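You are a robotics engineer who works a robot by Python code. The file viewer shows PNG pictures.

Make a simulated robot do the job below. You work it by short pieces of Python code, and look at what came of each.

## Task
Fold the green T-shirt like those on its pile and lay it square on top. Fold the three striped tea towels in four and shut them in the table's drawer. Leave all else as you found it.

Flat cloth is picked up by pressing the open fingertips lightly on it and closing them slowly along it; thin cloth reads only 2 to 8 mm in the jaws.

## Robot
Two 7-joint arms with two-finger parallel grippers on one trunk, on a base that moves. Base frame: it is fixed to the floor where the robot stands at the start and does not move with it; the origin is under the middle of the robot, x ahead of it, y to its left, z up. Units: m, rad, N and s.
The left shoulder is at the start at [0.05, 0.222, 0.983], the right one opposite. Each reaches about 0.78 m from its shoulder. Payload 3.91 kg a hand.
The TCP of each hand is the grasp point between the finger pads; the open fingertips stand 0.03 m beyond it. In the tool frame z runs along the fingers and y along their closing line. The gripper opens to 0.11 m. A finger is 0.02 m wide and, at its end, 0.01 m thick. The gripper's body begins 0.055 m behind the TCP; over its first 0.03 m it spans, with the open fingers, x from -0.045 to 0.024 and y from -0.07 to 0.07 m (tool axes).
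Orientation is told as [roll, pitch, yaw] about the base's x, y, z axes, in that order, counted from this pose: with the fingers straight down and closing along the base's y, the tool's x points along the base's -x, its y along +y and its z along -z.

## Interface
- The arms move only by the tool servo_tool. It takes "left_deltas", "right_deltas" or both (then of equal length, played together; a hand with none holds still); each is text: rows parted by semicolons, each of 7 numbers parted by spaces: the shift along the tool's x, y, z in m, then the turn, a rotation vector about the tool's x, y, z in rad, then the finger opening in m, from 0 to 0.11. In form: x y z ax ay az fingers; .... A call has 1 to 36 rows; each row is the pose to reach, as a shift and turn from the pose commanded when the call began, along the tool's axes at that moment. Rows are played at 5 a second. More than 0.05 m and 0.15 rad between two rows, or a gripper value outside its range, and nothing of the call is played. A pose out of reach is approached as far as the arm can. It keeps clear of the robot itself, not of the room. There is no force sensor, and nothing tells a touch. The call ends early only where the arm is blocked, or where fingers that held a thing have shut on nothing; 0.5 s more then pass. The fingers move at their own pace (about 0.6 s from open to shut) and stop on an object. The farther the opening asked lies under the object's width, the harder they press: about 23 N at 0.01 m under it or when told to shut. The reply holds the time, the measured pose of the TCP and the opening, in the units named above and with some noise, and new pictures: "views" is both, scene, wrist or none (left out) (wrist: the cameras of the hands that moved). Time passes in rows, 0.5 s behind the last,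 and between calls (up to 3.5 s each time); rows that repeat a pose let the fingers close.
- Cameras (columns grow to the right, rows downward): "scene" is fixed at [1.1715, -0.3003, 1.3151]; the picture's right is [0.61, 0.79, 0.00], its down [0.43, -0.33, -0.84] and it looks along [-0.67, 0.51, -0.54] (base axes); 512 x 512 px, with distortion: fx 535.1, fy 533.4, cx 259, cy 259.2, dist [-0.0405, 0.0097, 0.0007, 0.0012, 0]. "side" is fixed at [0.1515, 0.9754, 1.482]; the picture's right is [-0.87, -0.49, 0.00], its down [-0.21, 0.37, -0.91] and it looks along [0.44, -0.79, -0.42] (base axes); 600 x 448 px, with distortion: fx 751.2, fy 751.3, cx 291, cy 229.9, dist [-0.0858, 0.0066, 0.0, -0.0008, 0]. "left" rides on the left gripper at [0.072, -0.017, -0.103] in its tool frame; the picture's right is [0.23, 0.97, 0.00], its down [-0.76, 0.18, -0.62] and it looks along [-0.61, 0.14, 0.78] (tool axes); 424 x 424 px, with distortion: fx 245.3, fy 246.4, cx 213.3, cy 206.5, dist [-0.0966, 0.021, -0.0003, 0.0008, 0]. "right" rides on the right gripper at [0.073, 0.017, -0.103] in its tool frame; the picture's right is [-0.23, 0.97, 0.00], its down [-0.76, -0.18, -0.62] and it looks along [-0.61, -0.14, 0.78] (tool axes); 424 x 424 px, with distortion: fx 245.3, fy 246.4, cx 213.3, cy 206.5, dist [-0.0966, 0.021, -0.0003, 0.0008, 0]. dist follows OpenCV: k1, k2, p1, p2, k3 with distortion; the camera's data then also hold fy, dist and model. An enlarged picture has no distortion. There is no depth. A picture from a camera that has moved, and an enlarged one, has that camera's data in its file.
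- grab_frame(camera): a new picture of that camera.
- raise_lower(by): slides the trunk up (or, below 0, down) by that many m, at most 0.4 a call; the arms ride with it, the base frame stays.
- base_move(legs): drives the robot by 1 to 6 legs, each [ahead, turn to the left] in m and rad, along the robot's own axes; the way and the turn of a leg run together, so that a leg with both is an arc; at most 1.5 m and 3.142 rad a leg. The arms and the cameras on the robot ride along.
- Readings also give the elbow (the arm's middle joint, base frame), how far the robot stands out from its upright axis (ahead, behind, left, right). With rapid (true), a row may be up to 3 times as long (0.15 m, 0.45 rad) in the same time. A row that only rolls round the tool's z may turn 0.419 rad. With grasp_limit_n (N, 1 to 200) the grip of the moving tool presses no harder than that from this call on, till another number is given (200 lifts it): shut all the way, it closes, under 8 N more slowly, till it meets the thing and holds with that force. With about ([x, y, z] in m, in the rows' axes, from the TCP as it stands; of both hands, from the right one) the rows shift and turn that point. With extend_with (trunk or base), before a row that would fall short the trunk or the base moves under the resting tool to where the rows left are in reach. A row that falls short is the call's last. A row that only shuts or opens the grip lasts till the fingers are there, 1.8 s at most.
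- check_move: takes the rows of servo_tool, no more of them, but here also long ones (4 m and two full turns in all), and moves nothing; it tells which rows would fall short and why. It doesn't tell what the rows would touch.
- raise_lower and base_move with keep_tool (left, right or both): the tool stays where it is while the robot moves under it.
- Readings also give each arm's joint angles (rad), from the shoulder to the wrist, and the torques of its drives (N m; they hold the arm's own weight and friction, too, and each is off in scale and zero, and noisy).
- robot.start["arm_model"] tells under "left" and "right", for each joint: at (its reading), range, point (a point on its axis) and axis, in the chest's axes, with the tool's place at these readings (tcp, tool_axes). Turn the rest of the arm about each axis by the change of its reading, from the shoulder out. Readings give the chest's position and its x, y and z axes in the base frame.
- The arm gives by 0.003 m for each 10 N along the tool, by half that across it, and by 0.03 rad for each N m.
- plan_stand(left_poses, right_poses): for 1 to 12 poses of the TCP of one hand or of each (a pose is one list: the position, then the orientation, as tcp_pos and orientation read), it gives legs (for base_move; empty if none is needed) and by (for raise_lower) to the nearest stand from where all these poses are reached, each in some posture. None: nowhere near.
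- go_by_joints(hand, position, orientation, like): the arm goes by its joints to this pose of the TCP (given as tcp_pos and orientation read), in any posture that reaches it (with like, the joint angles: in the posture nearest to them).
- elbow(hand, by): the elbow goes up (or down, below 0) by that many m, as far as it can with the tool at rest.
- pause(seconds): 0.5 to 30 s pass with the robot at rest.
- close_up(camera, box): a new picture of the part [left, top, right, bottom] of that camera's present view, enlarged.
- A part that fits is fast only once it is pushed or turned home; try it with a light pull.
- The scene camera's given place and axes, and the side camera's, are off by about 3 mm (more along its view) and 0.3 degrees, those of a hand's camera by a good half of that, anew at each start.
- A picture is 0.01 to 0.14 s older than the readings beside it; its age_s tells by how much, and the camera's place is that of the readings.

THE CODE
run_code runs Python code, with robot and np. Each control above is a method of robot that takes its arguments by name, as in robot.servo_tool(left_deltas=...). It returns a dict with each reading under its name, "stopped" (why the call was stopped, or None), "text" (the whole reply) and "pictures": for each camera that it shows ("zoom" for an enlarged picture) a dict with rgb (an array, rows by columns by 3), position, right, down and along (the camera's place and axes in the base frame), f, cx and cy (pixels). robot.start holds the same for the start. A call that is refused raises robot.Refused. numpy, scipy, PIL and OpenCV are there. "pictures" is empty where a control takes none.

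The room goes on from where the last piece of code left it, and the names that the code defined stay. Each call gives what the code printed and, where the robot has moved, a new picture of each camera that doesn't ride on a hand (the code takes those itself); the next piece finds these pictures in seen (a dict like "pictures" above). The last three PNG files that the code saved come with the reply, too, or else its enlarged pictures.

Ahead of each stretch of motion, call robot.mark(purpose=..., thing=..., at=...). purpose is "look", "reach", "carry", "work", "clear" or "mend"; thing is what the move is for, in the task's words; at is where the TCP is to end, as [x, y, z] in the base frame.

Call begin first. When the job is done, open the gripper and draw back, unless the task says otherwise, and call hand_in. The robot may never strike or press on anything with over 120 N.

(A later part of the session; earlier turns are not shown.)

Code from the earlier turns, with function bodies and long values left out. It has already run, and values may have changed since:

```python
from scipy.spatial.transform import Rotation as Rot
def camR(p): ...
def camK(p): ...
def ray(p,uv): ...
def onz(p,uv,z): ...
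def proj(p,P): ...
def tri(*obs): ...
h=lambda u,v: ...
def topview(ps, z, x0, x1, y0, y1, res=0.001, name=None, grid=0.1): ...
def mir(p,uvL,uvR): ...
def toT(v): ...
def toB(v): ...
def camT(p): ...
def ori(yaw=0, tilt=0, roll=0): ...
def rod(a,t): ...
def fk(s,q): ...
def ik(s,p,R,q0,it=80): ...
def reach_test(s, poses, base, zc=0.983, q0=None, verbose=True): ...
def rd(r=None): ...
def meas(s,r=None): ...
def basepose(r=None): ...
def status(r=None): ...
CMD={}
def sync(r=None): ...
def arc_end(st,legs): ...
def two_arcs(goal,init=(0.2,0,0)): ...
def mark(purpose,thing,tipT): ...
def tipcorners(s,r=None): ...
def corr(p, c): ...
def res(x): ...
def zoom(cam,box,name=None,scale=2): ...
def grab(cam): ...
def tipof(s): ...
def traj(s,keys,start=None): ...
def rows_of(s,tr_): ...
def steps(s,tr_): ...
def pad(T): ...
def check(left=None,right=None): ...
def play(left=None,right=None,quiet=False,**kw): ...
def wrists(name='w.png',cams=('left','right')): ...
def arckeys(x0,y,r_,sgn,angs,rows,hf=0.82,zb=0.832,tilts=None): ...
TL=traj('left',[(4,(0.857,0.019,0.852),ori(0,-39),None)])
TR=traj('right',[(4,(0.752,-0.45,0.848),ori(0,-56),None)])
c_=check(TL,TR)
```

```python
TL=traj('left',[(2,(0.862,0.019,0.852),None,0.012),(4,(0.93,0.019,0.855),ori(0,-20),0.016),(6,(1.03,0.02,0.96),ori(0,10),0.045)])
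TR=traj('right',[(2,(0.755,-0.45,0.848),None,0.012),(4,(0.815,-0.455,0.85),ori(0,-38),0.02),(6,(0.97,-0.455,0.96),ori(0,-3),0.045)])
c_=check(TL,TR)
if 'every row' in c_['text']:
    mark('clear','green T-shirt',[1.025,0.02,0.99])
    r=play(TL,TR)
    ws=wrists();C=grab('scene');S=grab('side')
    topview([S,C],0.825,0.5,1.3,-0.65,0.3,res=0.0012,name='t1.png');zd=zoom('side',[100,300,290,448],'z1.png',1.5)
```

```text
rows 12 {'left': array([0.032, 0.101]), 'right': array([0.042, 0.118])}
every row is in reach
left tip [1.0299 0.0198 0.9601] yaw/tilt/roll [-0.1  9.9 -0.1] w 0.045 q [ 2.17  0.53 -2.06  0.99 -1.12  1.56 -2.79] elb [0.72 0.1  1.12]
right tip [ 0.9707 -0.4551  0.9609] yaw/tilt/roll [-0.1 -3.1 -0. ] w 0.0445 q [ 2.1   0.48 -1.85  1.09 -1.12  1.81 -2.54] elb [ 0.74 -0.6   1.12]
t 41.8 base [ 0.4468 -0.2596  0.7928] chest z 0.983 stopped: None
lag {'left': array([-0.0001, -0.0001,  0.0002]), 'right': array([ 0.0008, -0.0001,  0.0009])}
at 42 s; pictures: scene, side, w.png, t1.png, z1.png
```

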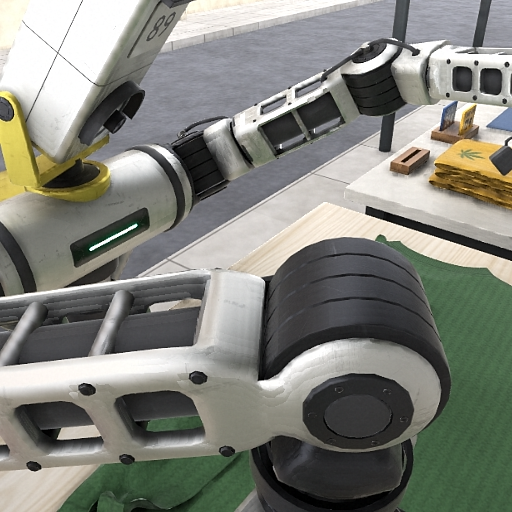

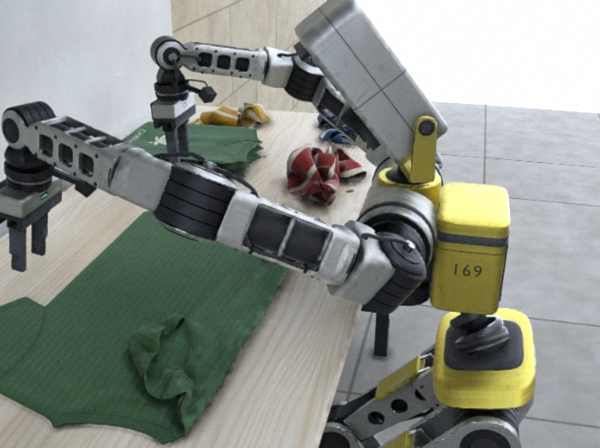

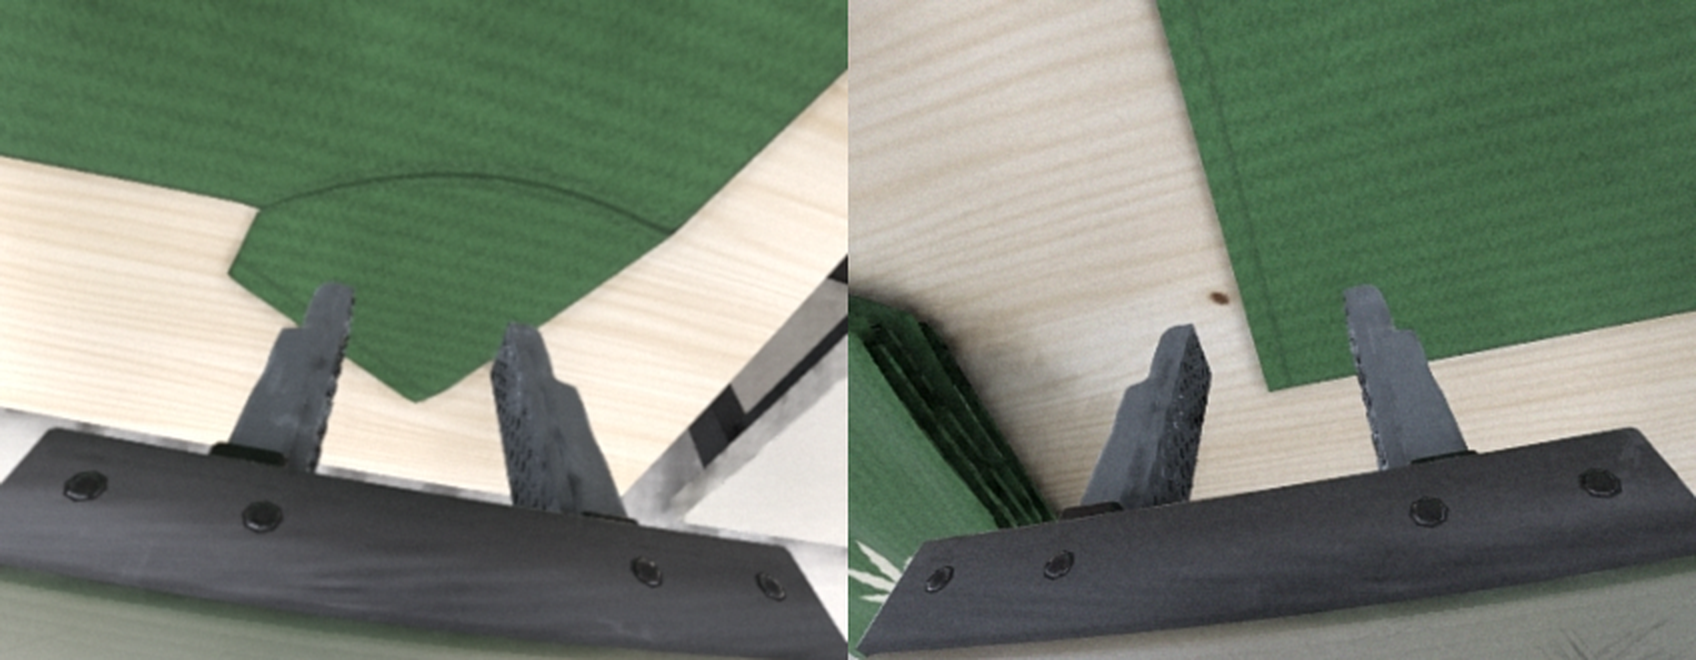

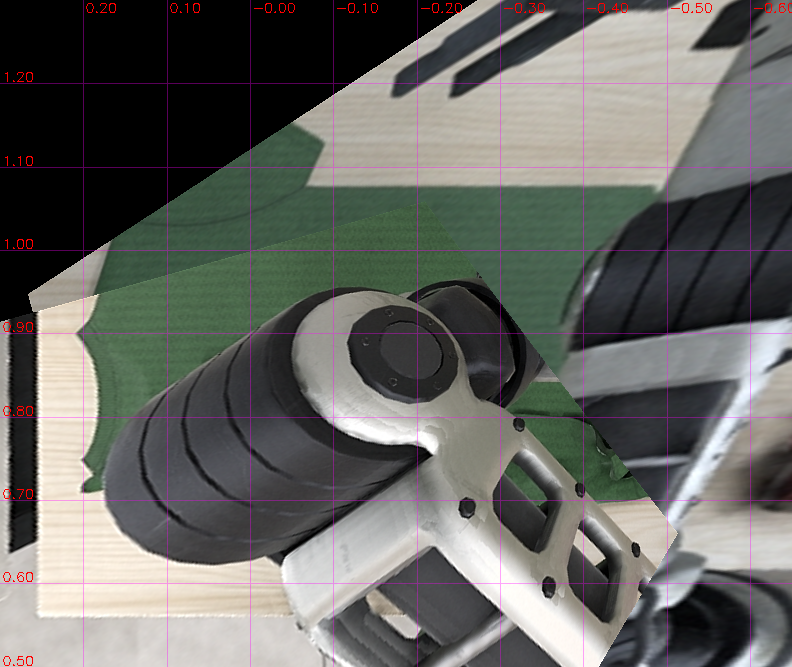

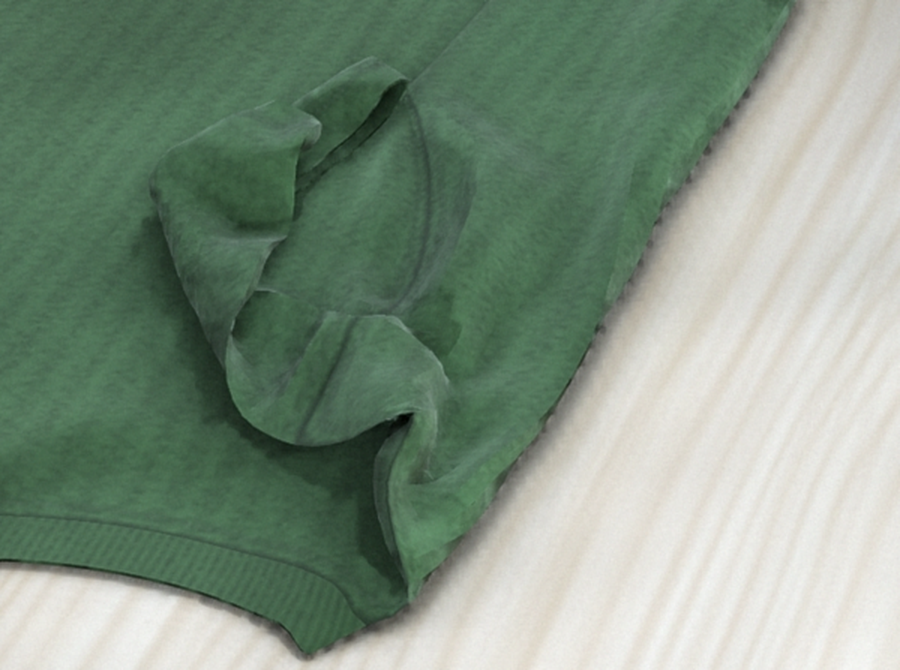

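```python
FAR=[onz(ws[0],h(*uv),0.823) for uv in [(415,402),(228,272),(258,209),(678,234)]]+[onz(ws[1],h(1269-848,391),0.822)]
print(FAR)
PILE_R=ws[1]
TL=traj('left',[(7,(0.765,0.03,0.92),ori(0,-10),0.045)])
TR=traj('right',[(7,(0.715,-0.46,0.92),ori(0,-10),0.045)])
c_=check(TL,TR)
if 'every row' in c_['text']:
    mark('mend','green T-shirt',[0.77,0.03,0.95])
    r=play(TL,TR)
    ws=wrists();C=grab('scene');S=grab('side')
    zs=zoom('scene',[250,210,450,410],'z2.png',2);zs2=zoom('scene',[20,340,192,512],'z1.png',2)
```

```text
[array([1.2064, 0.0455, 0.823 ]), array([ 1.1235, -0.089 ,  0.823 ]), array([ 1.0781, -0.0699,  0.823 ]), array([1.0346, 0.1578, 0.823 ]), array([ 1.0778, -0.4858,  0.822 ])]
rows 7 {'left': array([0.055, 0.062]), 'right': array([0.054, 0.022])}
every row is in reach
Traceback (most recent call last):
  File "code24", line 10, in <module>
    r=play(TL,TR)
  File "code12", line 40, in play
    d,a_=steps(s,v);assert d<=lim[0] and a_<=lim[1],(s,d,a_)
                           ^^^^^^^^^^^^^^^^^^^^^^^^
AssertionError: ('left', np.float64(0.05523880561945228), np.float64(0.062078766397465984))
at 42 s; pictures: scene, side
```

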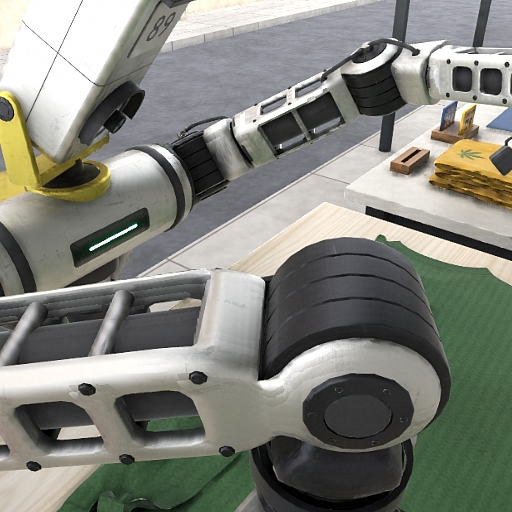

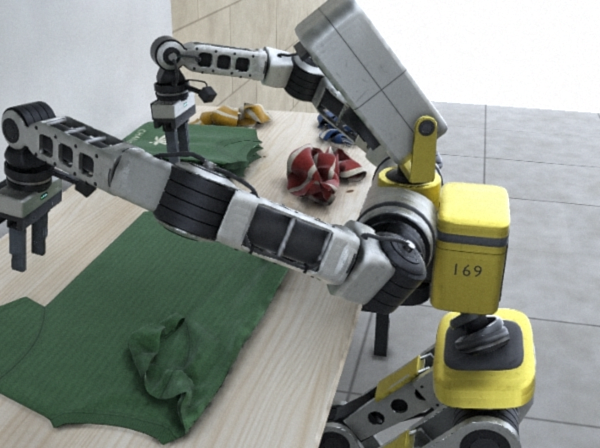

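```python
def build(left=None,right=None,lim=(0.047,0.14)):
    K={s:[list(k) for k in v] for s,v in(('left',left),('right',right)) if v}
    for it in range(200):
        T={s:traj(s,v) for s,v in K.items()};bad=None
        for s,tr_ in T.items():
            P=np.array([CMD[s][0]]+[t-0.03*R[:,2] for t,R,w in tr_]);rr=Rot.from_matrix(np.array([CMD[s][1]]+[R for t,R,w in tr_]))
            e=np.maximum(np.linalg.norm(np.diff(P,axis=0),axis=1)/lim[0],(rr[1:]*rr[:-1].inv()).magnitude()/lim[1])
            if e.max()>1: bad=(s,int(np.searchsorted(np.cumsum([k[0] for k in K[s]]),e.argmax()+1)));break
        if bad is None: return T
        s,i=bad;same=len(K)==2 and [k[0] for k in K['left']]==[k[0] for k in K['right']]
        for s2 in (K if same else [s]): K[s2][i][0]+=1
    raise RuntimeError('timing')
def go(purpose,thing,left=None,right=None,dry=False,force=False,**kw):
    T=build(left,right,(0.14,0.42) if kw.get('rapid') else (0.047,0.14));c=check(**T)
    if dry or ('every row' not in c['text'] and not force): print('NOT PLAYED');return None
    tip,R,w=list(T.values())[0][-1];mark(purpose,thing,tip-0.03*R[:,2])
    return play(**T,**kw)
r=go('mend','green T-shirt',[(8,(0.765,0.03,0.92),ori(0,-10),0.045)],[(8,(0.715,-0.46,0.92),ori(0,-10),0.045)])
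ws=wrists();C=grab('scene');S=grab('side')
zs=zoom('scene',[250,210,450,410],'z2.png',2);zs2=zoom('scene',[20,340,192,512],'z1.png',2)
```

```text
rows 9 {'left': array([0.043, 0.048]), 'right': array([0.042, 0.017])}
every row is in reach
left tip [0.7645 0.0297 0.9199] yaw/tilt/roll [-0.1 -9.8  0.2] w 0.045 q [ 2.52  1.09 -2.16  2.01 -0.97  1.78 -2.32] elb [0.59 0.22 1.1 ]
right tip [ 0.715  -0.4599  0.9199] yaw/tilt/roll [-0.1 -9.6 -0.2] w 0.0445 q [ 2.34  1.01 -1.82  2.23 -0.85  1.72 -1.93] elb [ 0.63 -0.72  1.1 ]
t 43.9 base [ 0.4468 -0.2596  0.7928] chest z 0.9834 stopped: None
lag {'left': array([-0.0006, -0.0004, -0.    ]), 'right': array([-0.0002,  0.0002, -0.    ])}
at 44 s; pictures: scene, side, w.png, z2.png, z1.png
```

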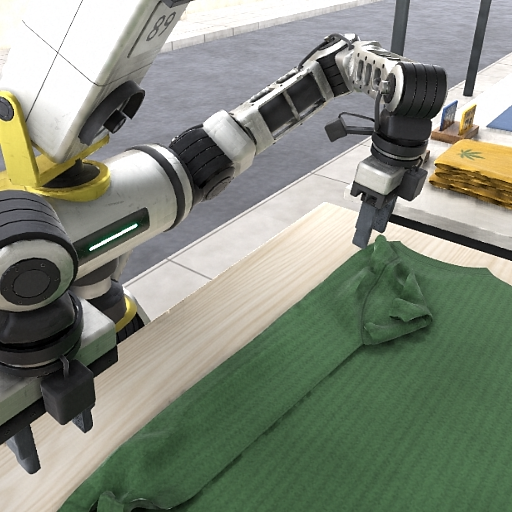

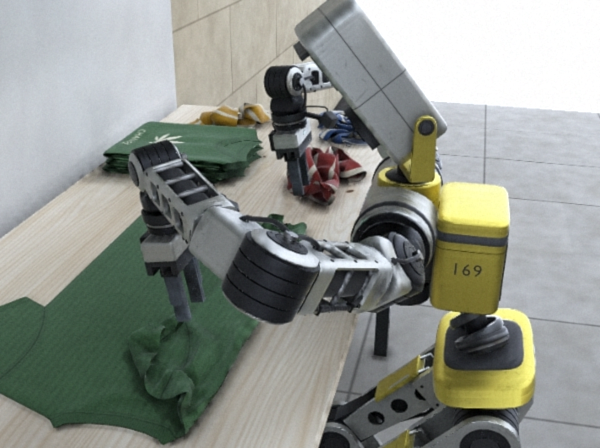

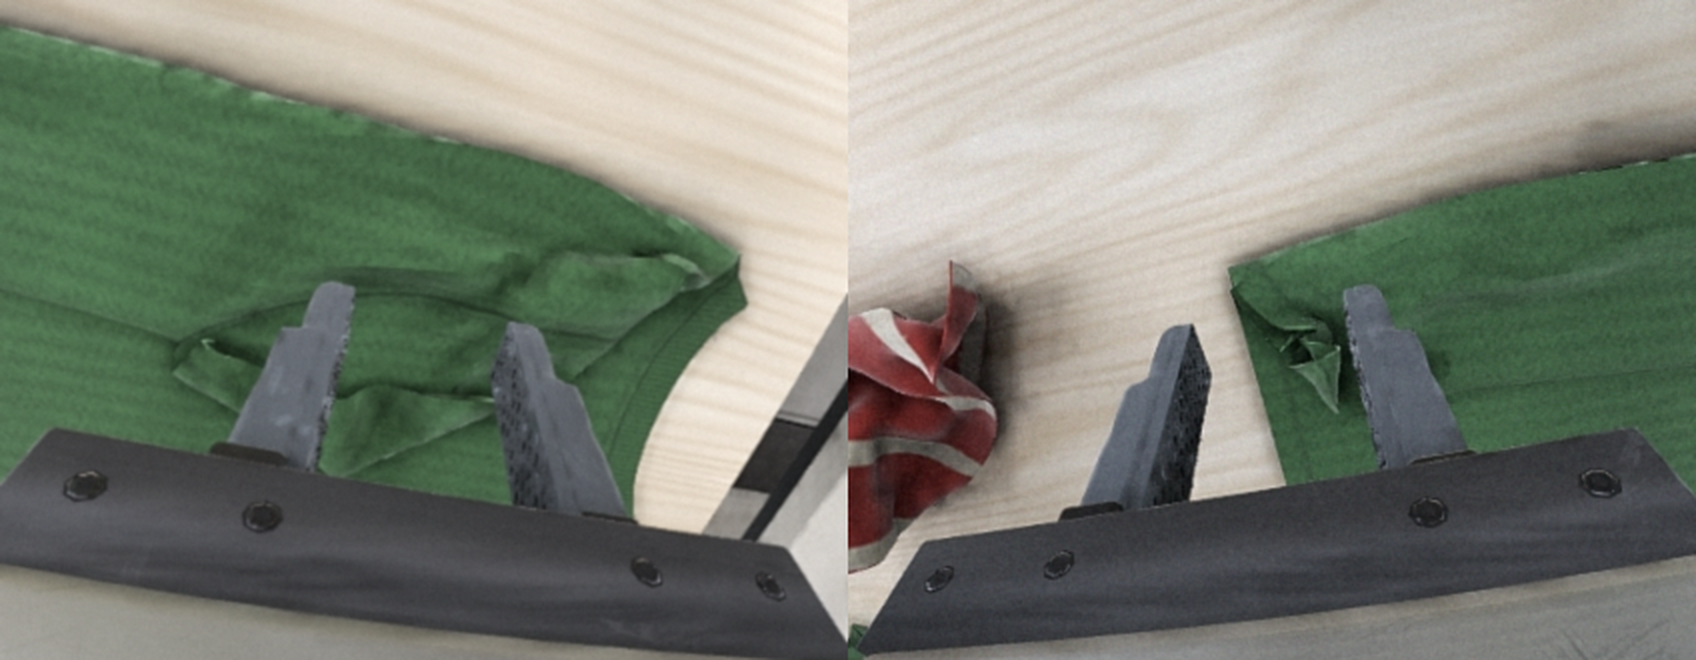

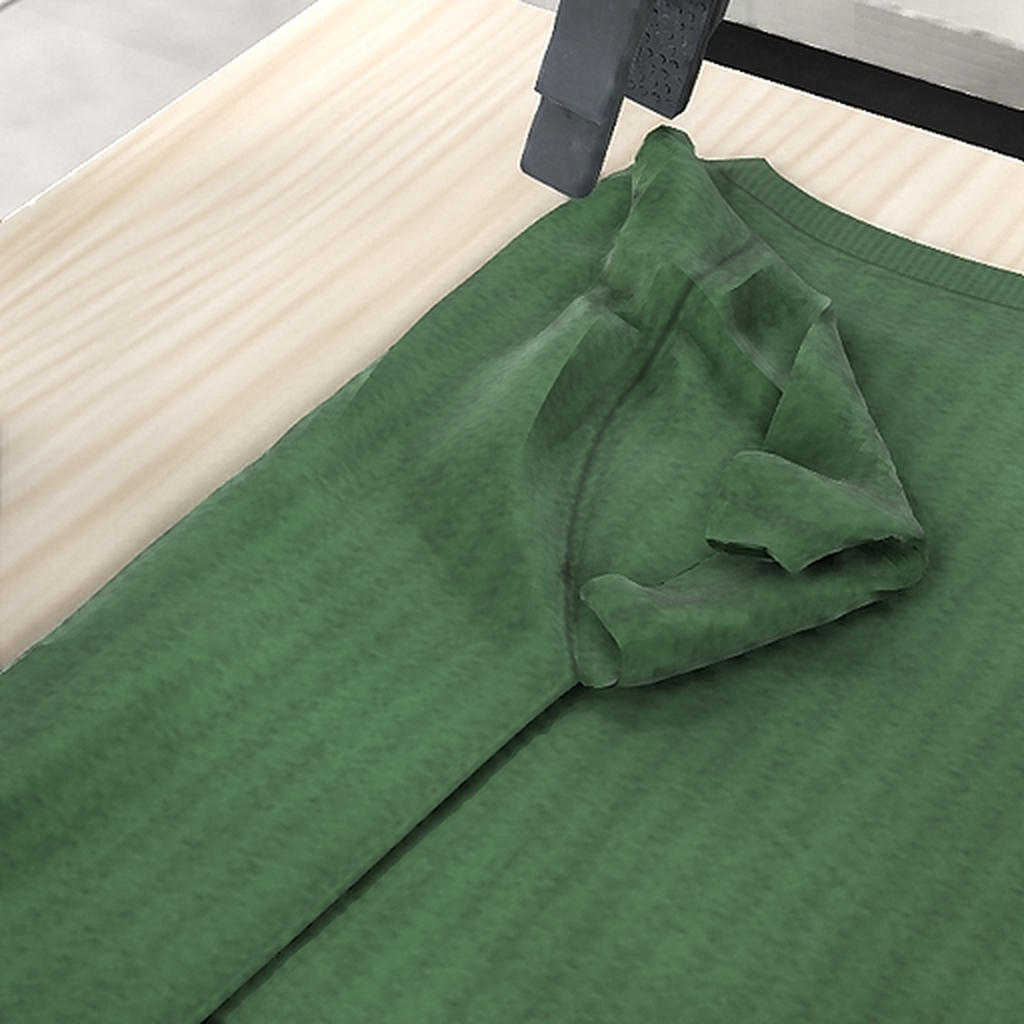

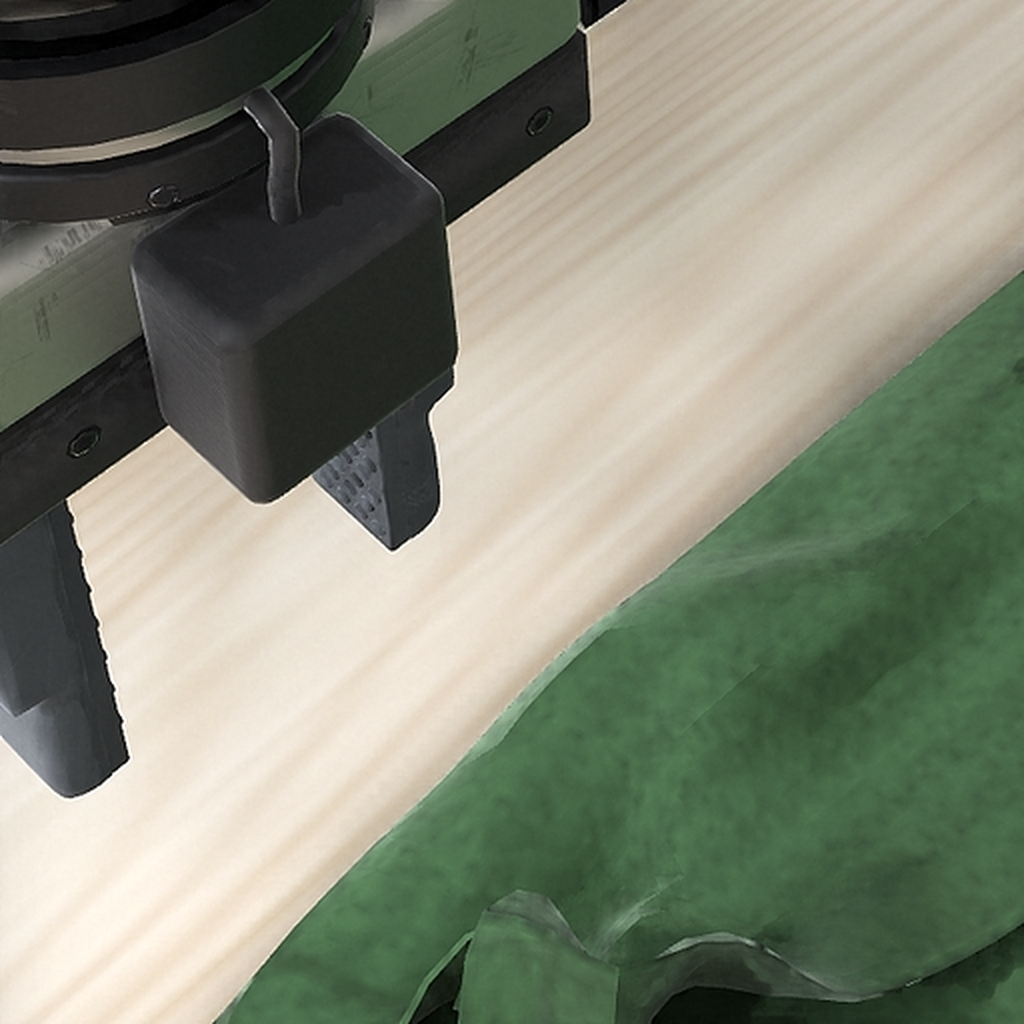

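```python
zr=zoom('right',[175,110,315,230],'z1.png',2)
zl=zoom('left',[70,100,380,260],'z2.png',2)
topview([ws[0]],0.835,0.66,0.98,-0.15,0.25,res=0.0005,name='t1.png',grid=0.05);
print(tri((zs,h(581,594)),(ws[0],h(206,340))), tri((zs,h(665,127)),(ws[0],h(700,275))), tri((zs,h(828,305)),(ws[0],h(492,402))))
print([onz(ws[1],h(u-848,v),z) for u,v,z in[(1337,412,0.835),(1230,268,0.826),(1310,330,0.84)]])
```

```text
(array([ 0.8173, -0.0626,  0.8394]), [0.0003, 0.0003]) (array([0.7349, 0.1474, 0.8576]), [0.0002, 0.0002]) (array([0.8185, 0.0793, 0.8547]), [0.0046, 0.0046])
[array([ 0.7935, -0.4476,  0.835 ]), array([ 0.7106, -0.4847,  0.826 ]), array([ 0.7443, -0.4526,  0.84  ])]
at 44 s; pictures: z1.png, z2.png, t1.png
```

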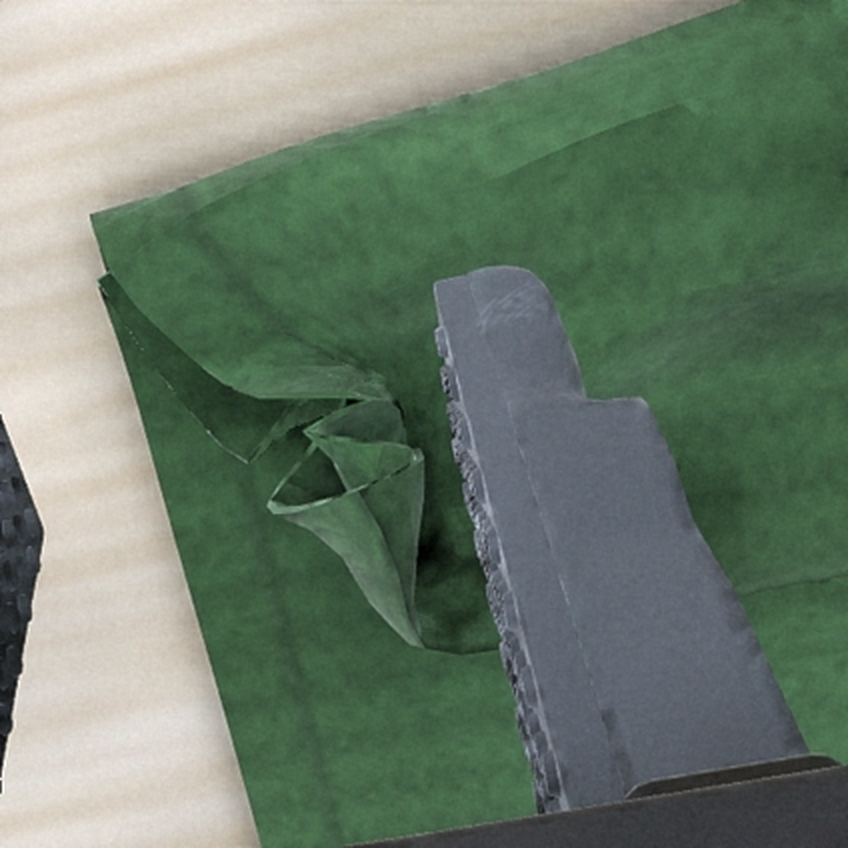

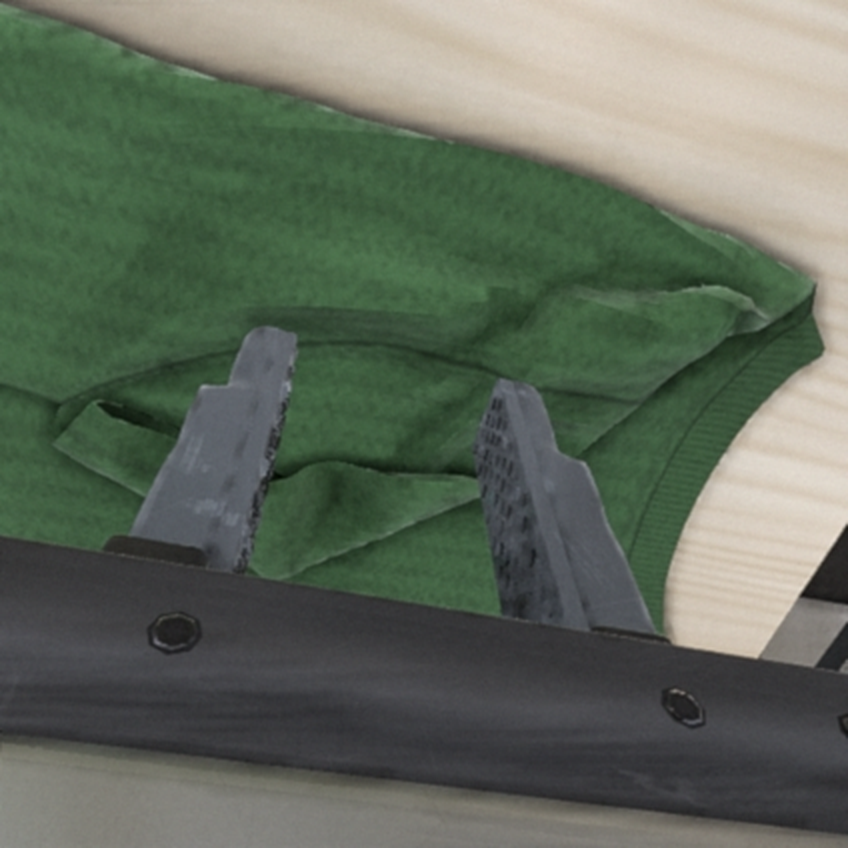

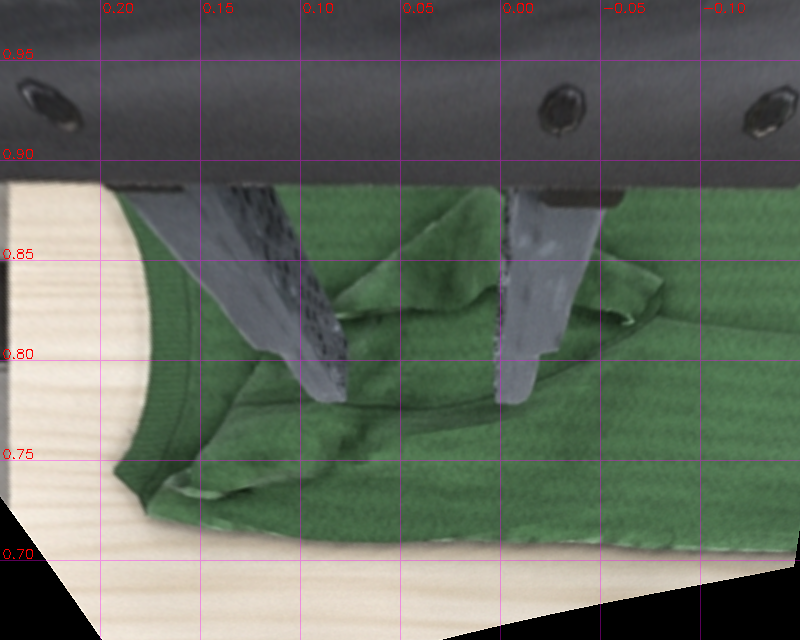

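```python
r=go('mend','green T-shirt',
 [(4,(0.792,0.02,0.832),ori(0,0),0.035),(9,(0.955,0.04,0.827),ori(0,5),None),(4,(1.0,0.04,0.92),ori(0,-8),None)],
 [(4,(0.758,-0.413,0.831),ori(0,-10),0.012),(9,(0.797,-0.508,0.826),ori(0,-10),None),(4,(0.80,-0.51,0.92),ori(0,-20),0.03)])
ws=wrists();zs=zoom('scene',[280,210,512,442],'z2.png',2);zd=zoom('side',[60,300,290,448],'z1.png',2)
```

```text
rows 17 {'left': array([0.036, 0.067]), 'right': array([0.037, 0.052])}
every row is in reach
left tip [0.9999 0.0396 0.9203] yaw/tilt/roll [-0.1 -7.8  0.1] w 0.0348 q [ 2.01  0.46 -2.01  0.74 -1.1   1.84 -2.92] elb [0.75 0.08 1.09]
right tip [ 0.7998 -0.5101  0.9207] yaw/tilt/roll [ -0.1 -19.9  -0.2] w 0.0304 q [ 2.23  0.92 -1.95  1.77 -0.91  1.89 -2.29] elb [ 0.66 -0.7   1.1 ]
t 47.9 base [ 0.4468 -0.2596  0.7928] chest z 0.9824 stopped: None
lag {'left': array([-0.0002, -0.0005,  0.0003]), 'right': array([-0.0003, -0.    ,  0.0007])}
at 48 s; pictures: scene, side, w.png, z2.png, z1.png
```

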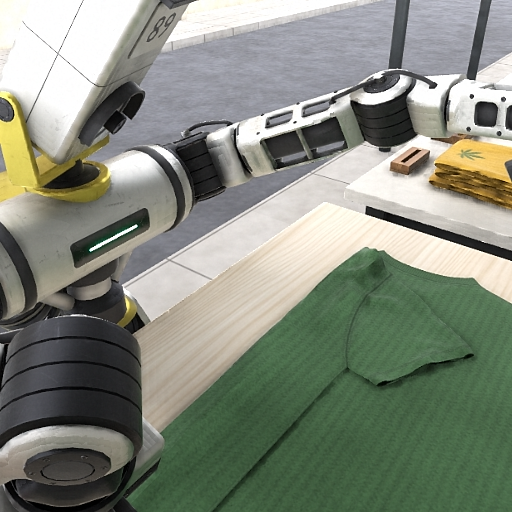

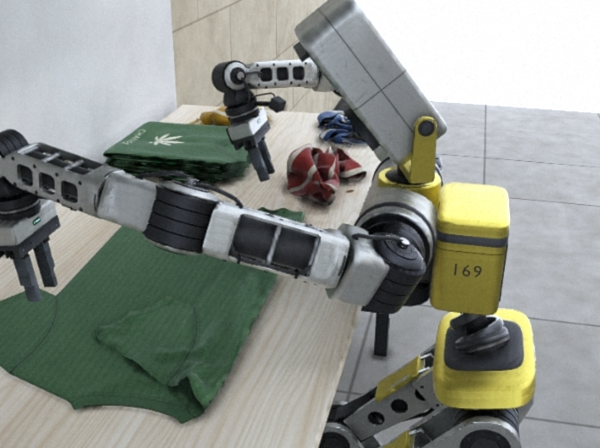

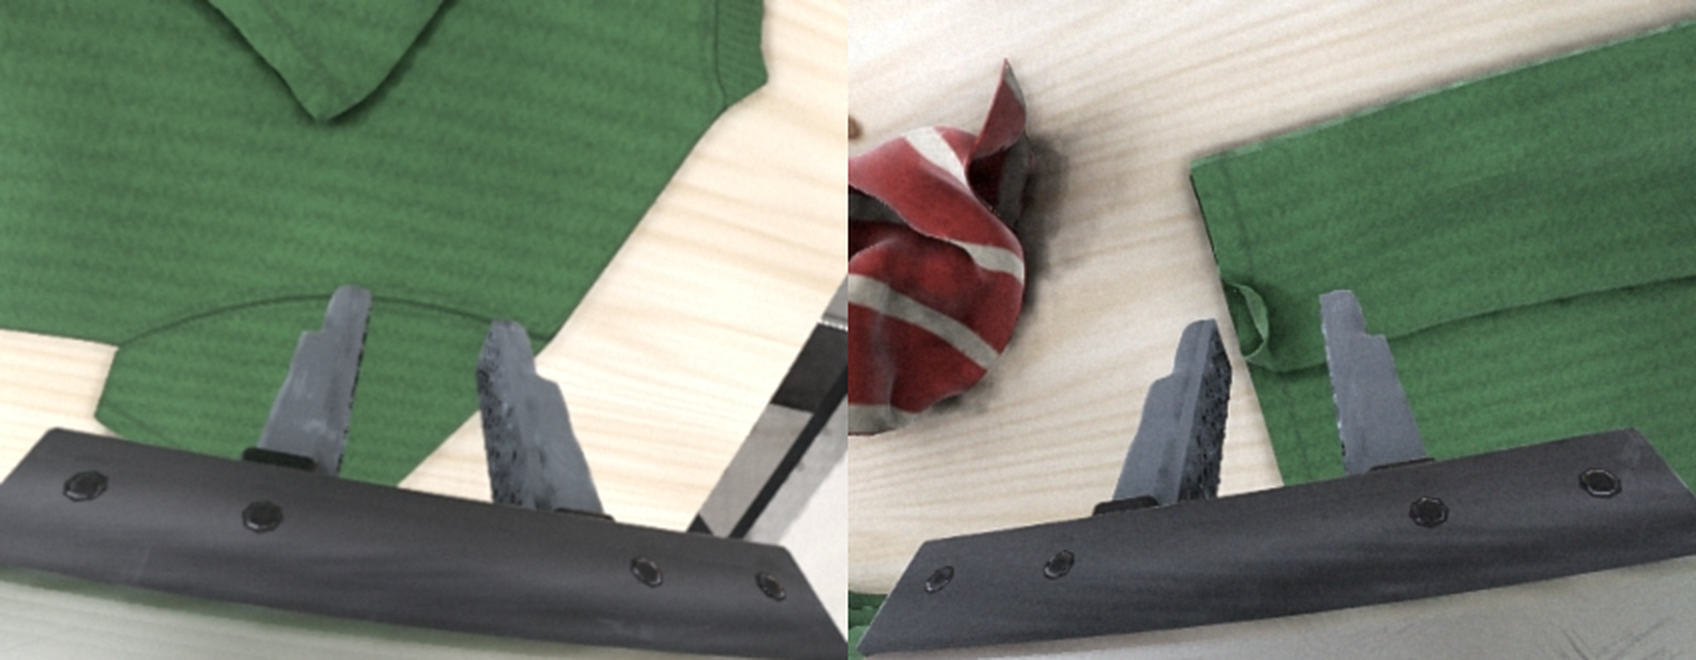

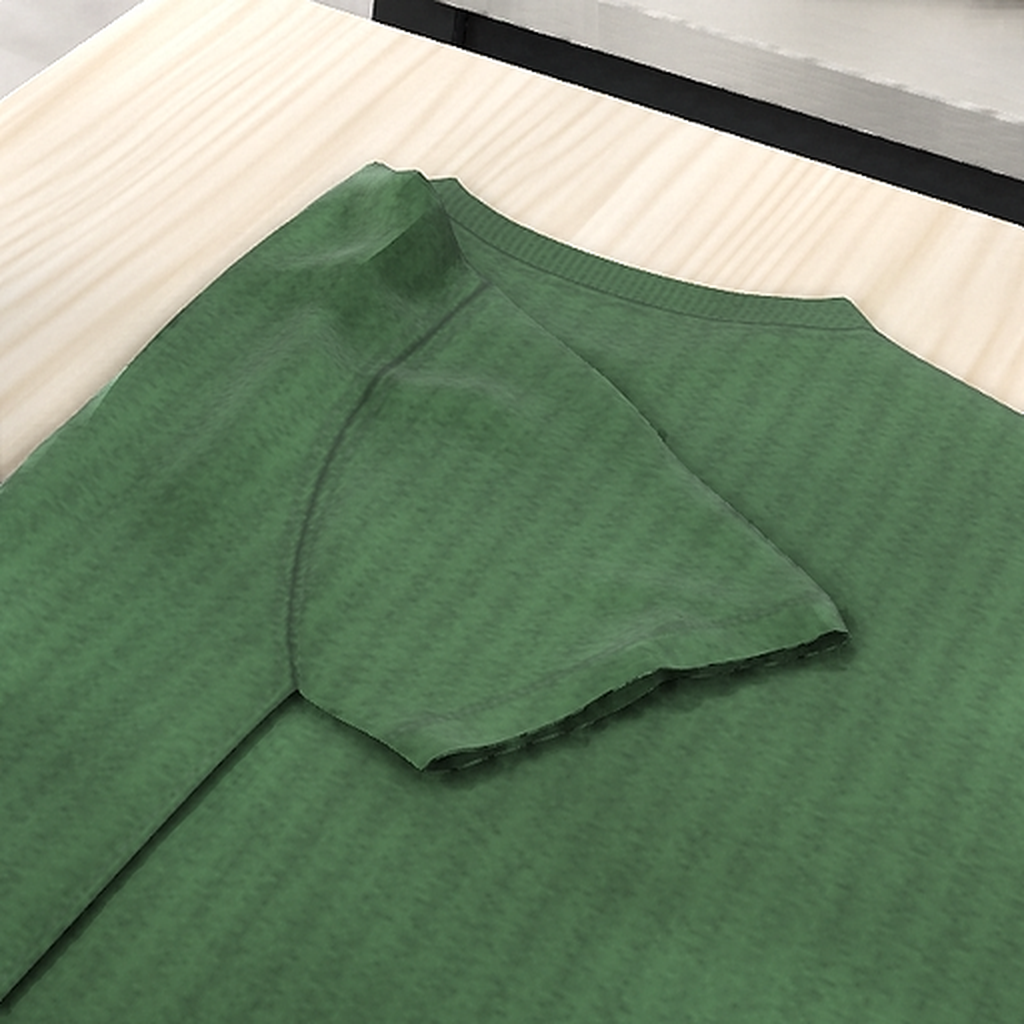

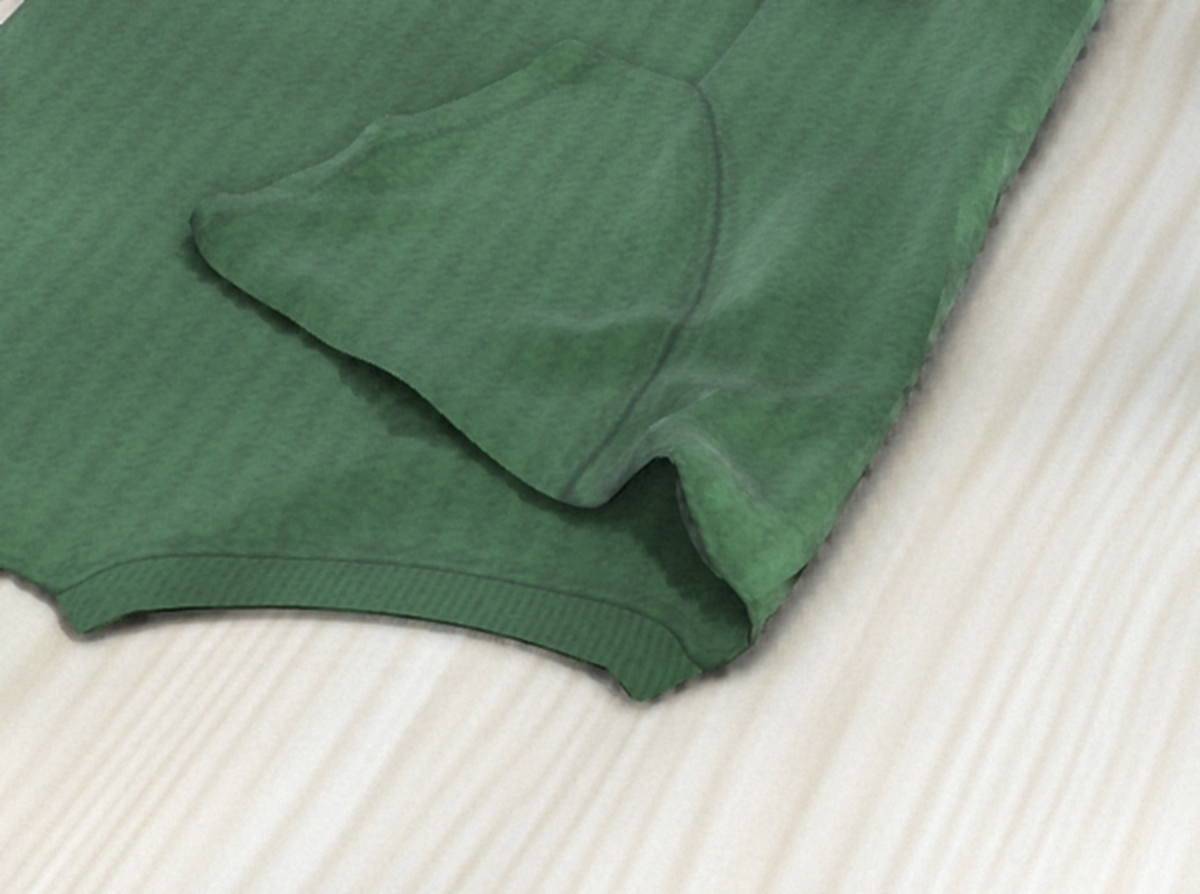

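```python
def wmask(p):
    # pixels of a hand camera that are not the gripper's body
    m=np.ones(p['rgb'].shape[:2],np.uint8);u,v=np.meshgrid(np.arange(424),np.arange(424))
    if p['cam']=='left': m[v>200+(u)*0.165]=0
    else: m[v>200+(424-u)*0.165]=0
    q=dict(p);q['mask']=m;return q
C=grab('scene');S=grab('side')
topview([S,C,wmask(ws[1]),wmask(ws[0])],0.825,0.55,1.3,-0.7,0.3,res=0.0008,name='t1.png',grid=0.05);
topview([S],0.825,0.55,1.3,-0.7,0.3,res=0.0008,name='t2.png',grid=0.05);
```

```text
at 48 s; pictures: t1.png, t2.png
```

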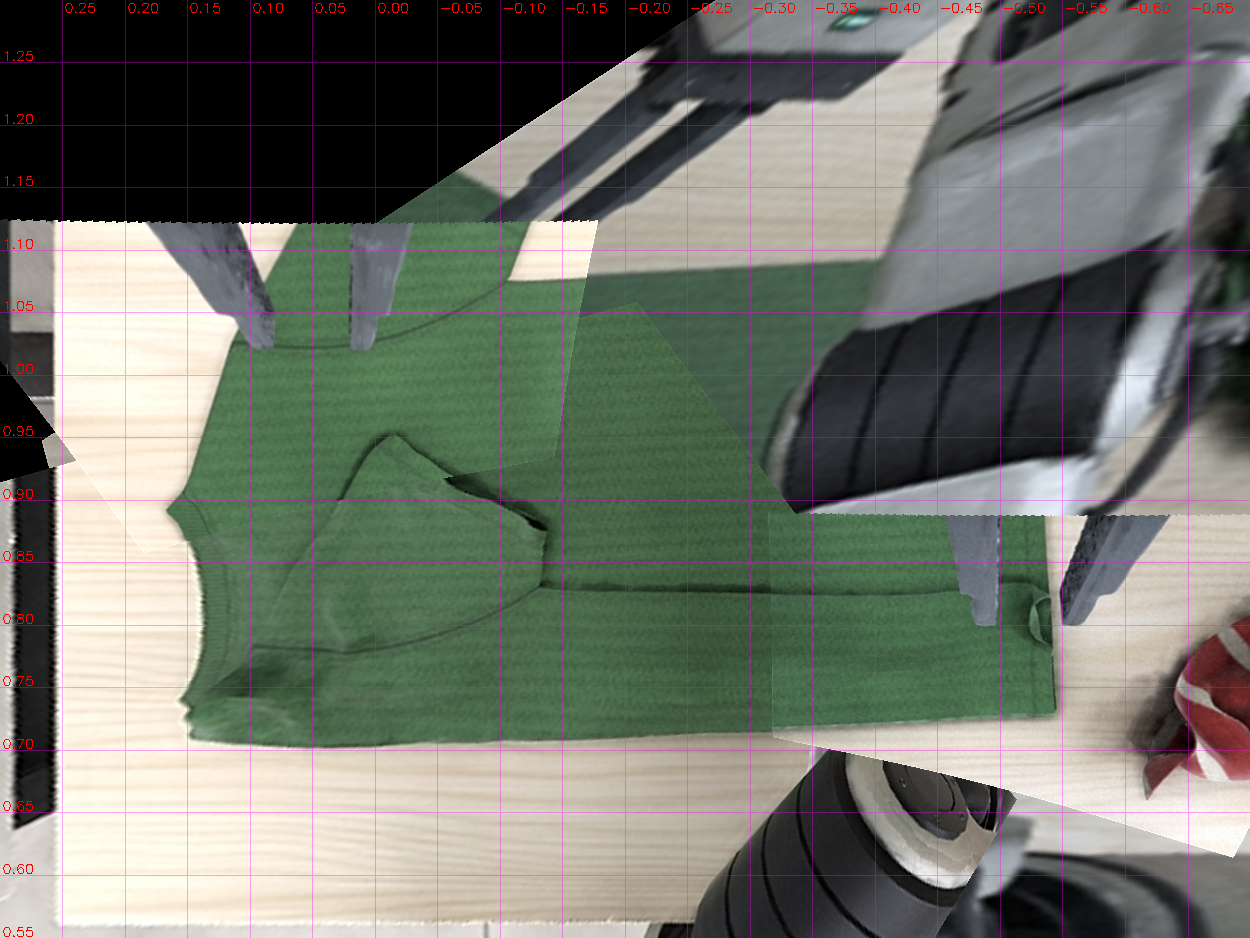

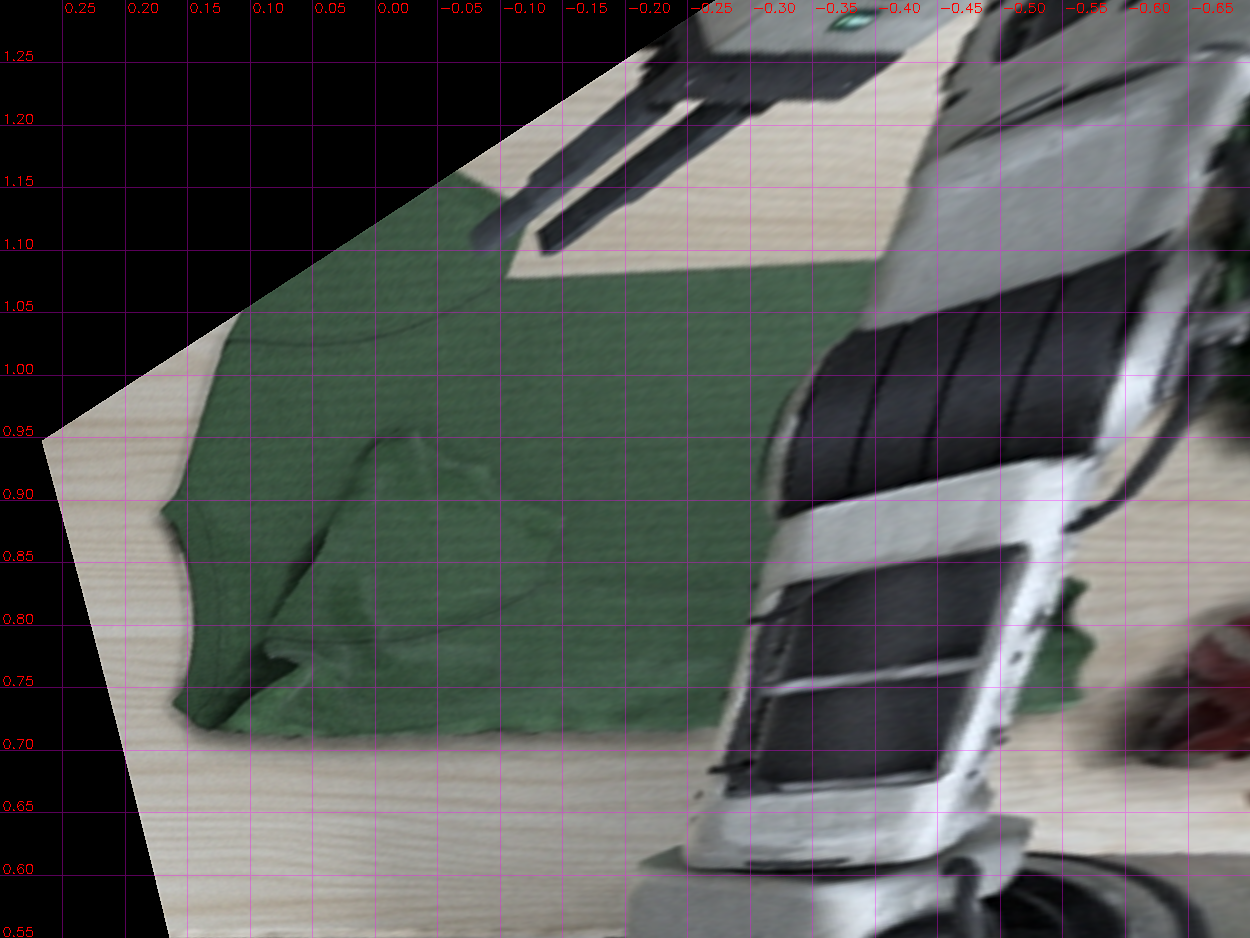

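```python
r=go('reach','green T-shirt',
 [(7,(1.14,-0.002,0.865),ori(3,27),0.04)],
 [(7,(1.07,-0.494,0.865),ori(3,6),0.04)])
ws=wrists()
topview([wmask(ws[1]),wmask(ws[0])],0.823,0.95,1.3,-0.65,0.2,res=0.0007,name='t1.png',grid=0.05);
```

```text
rows 9 {'left': array([0.024, 0.085]), 'right': array([0.044, 0.063])}
every row is in reach
left tip [ 1.1399 -0.002   0.8648] yaw/tilt/roll [ 3.3 27.  -0.1] w 0.0408 q [ 1.9   0.42 -2.05  0.86 -1.32  1.09 -2.69] elb [0.76 0.07 1.06]
right tip [ 1.0701 -0.494   0.8656] yaw/tilt/roll [ 3.   6.1 -0. ] w 0.0406 q [ 1.88  0.41 -1.92  0.8  -1.25  1.52 -2.84] elb [ 0.77 -0.58  1.06]
t 50.3 base [ 0.4468 -0.2596  0.7928] chest z 0.9827 stopped: None
lag {'left': array([-0.0001, -0.    , -0.0002]), 'right': array([0.    , 0.    , 0.0006])}
at 50 s; pictures: scene, side, w.png, t1.png
```

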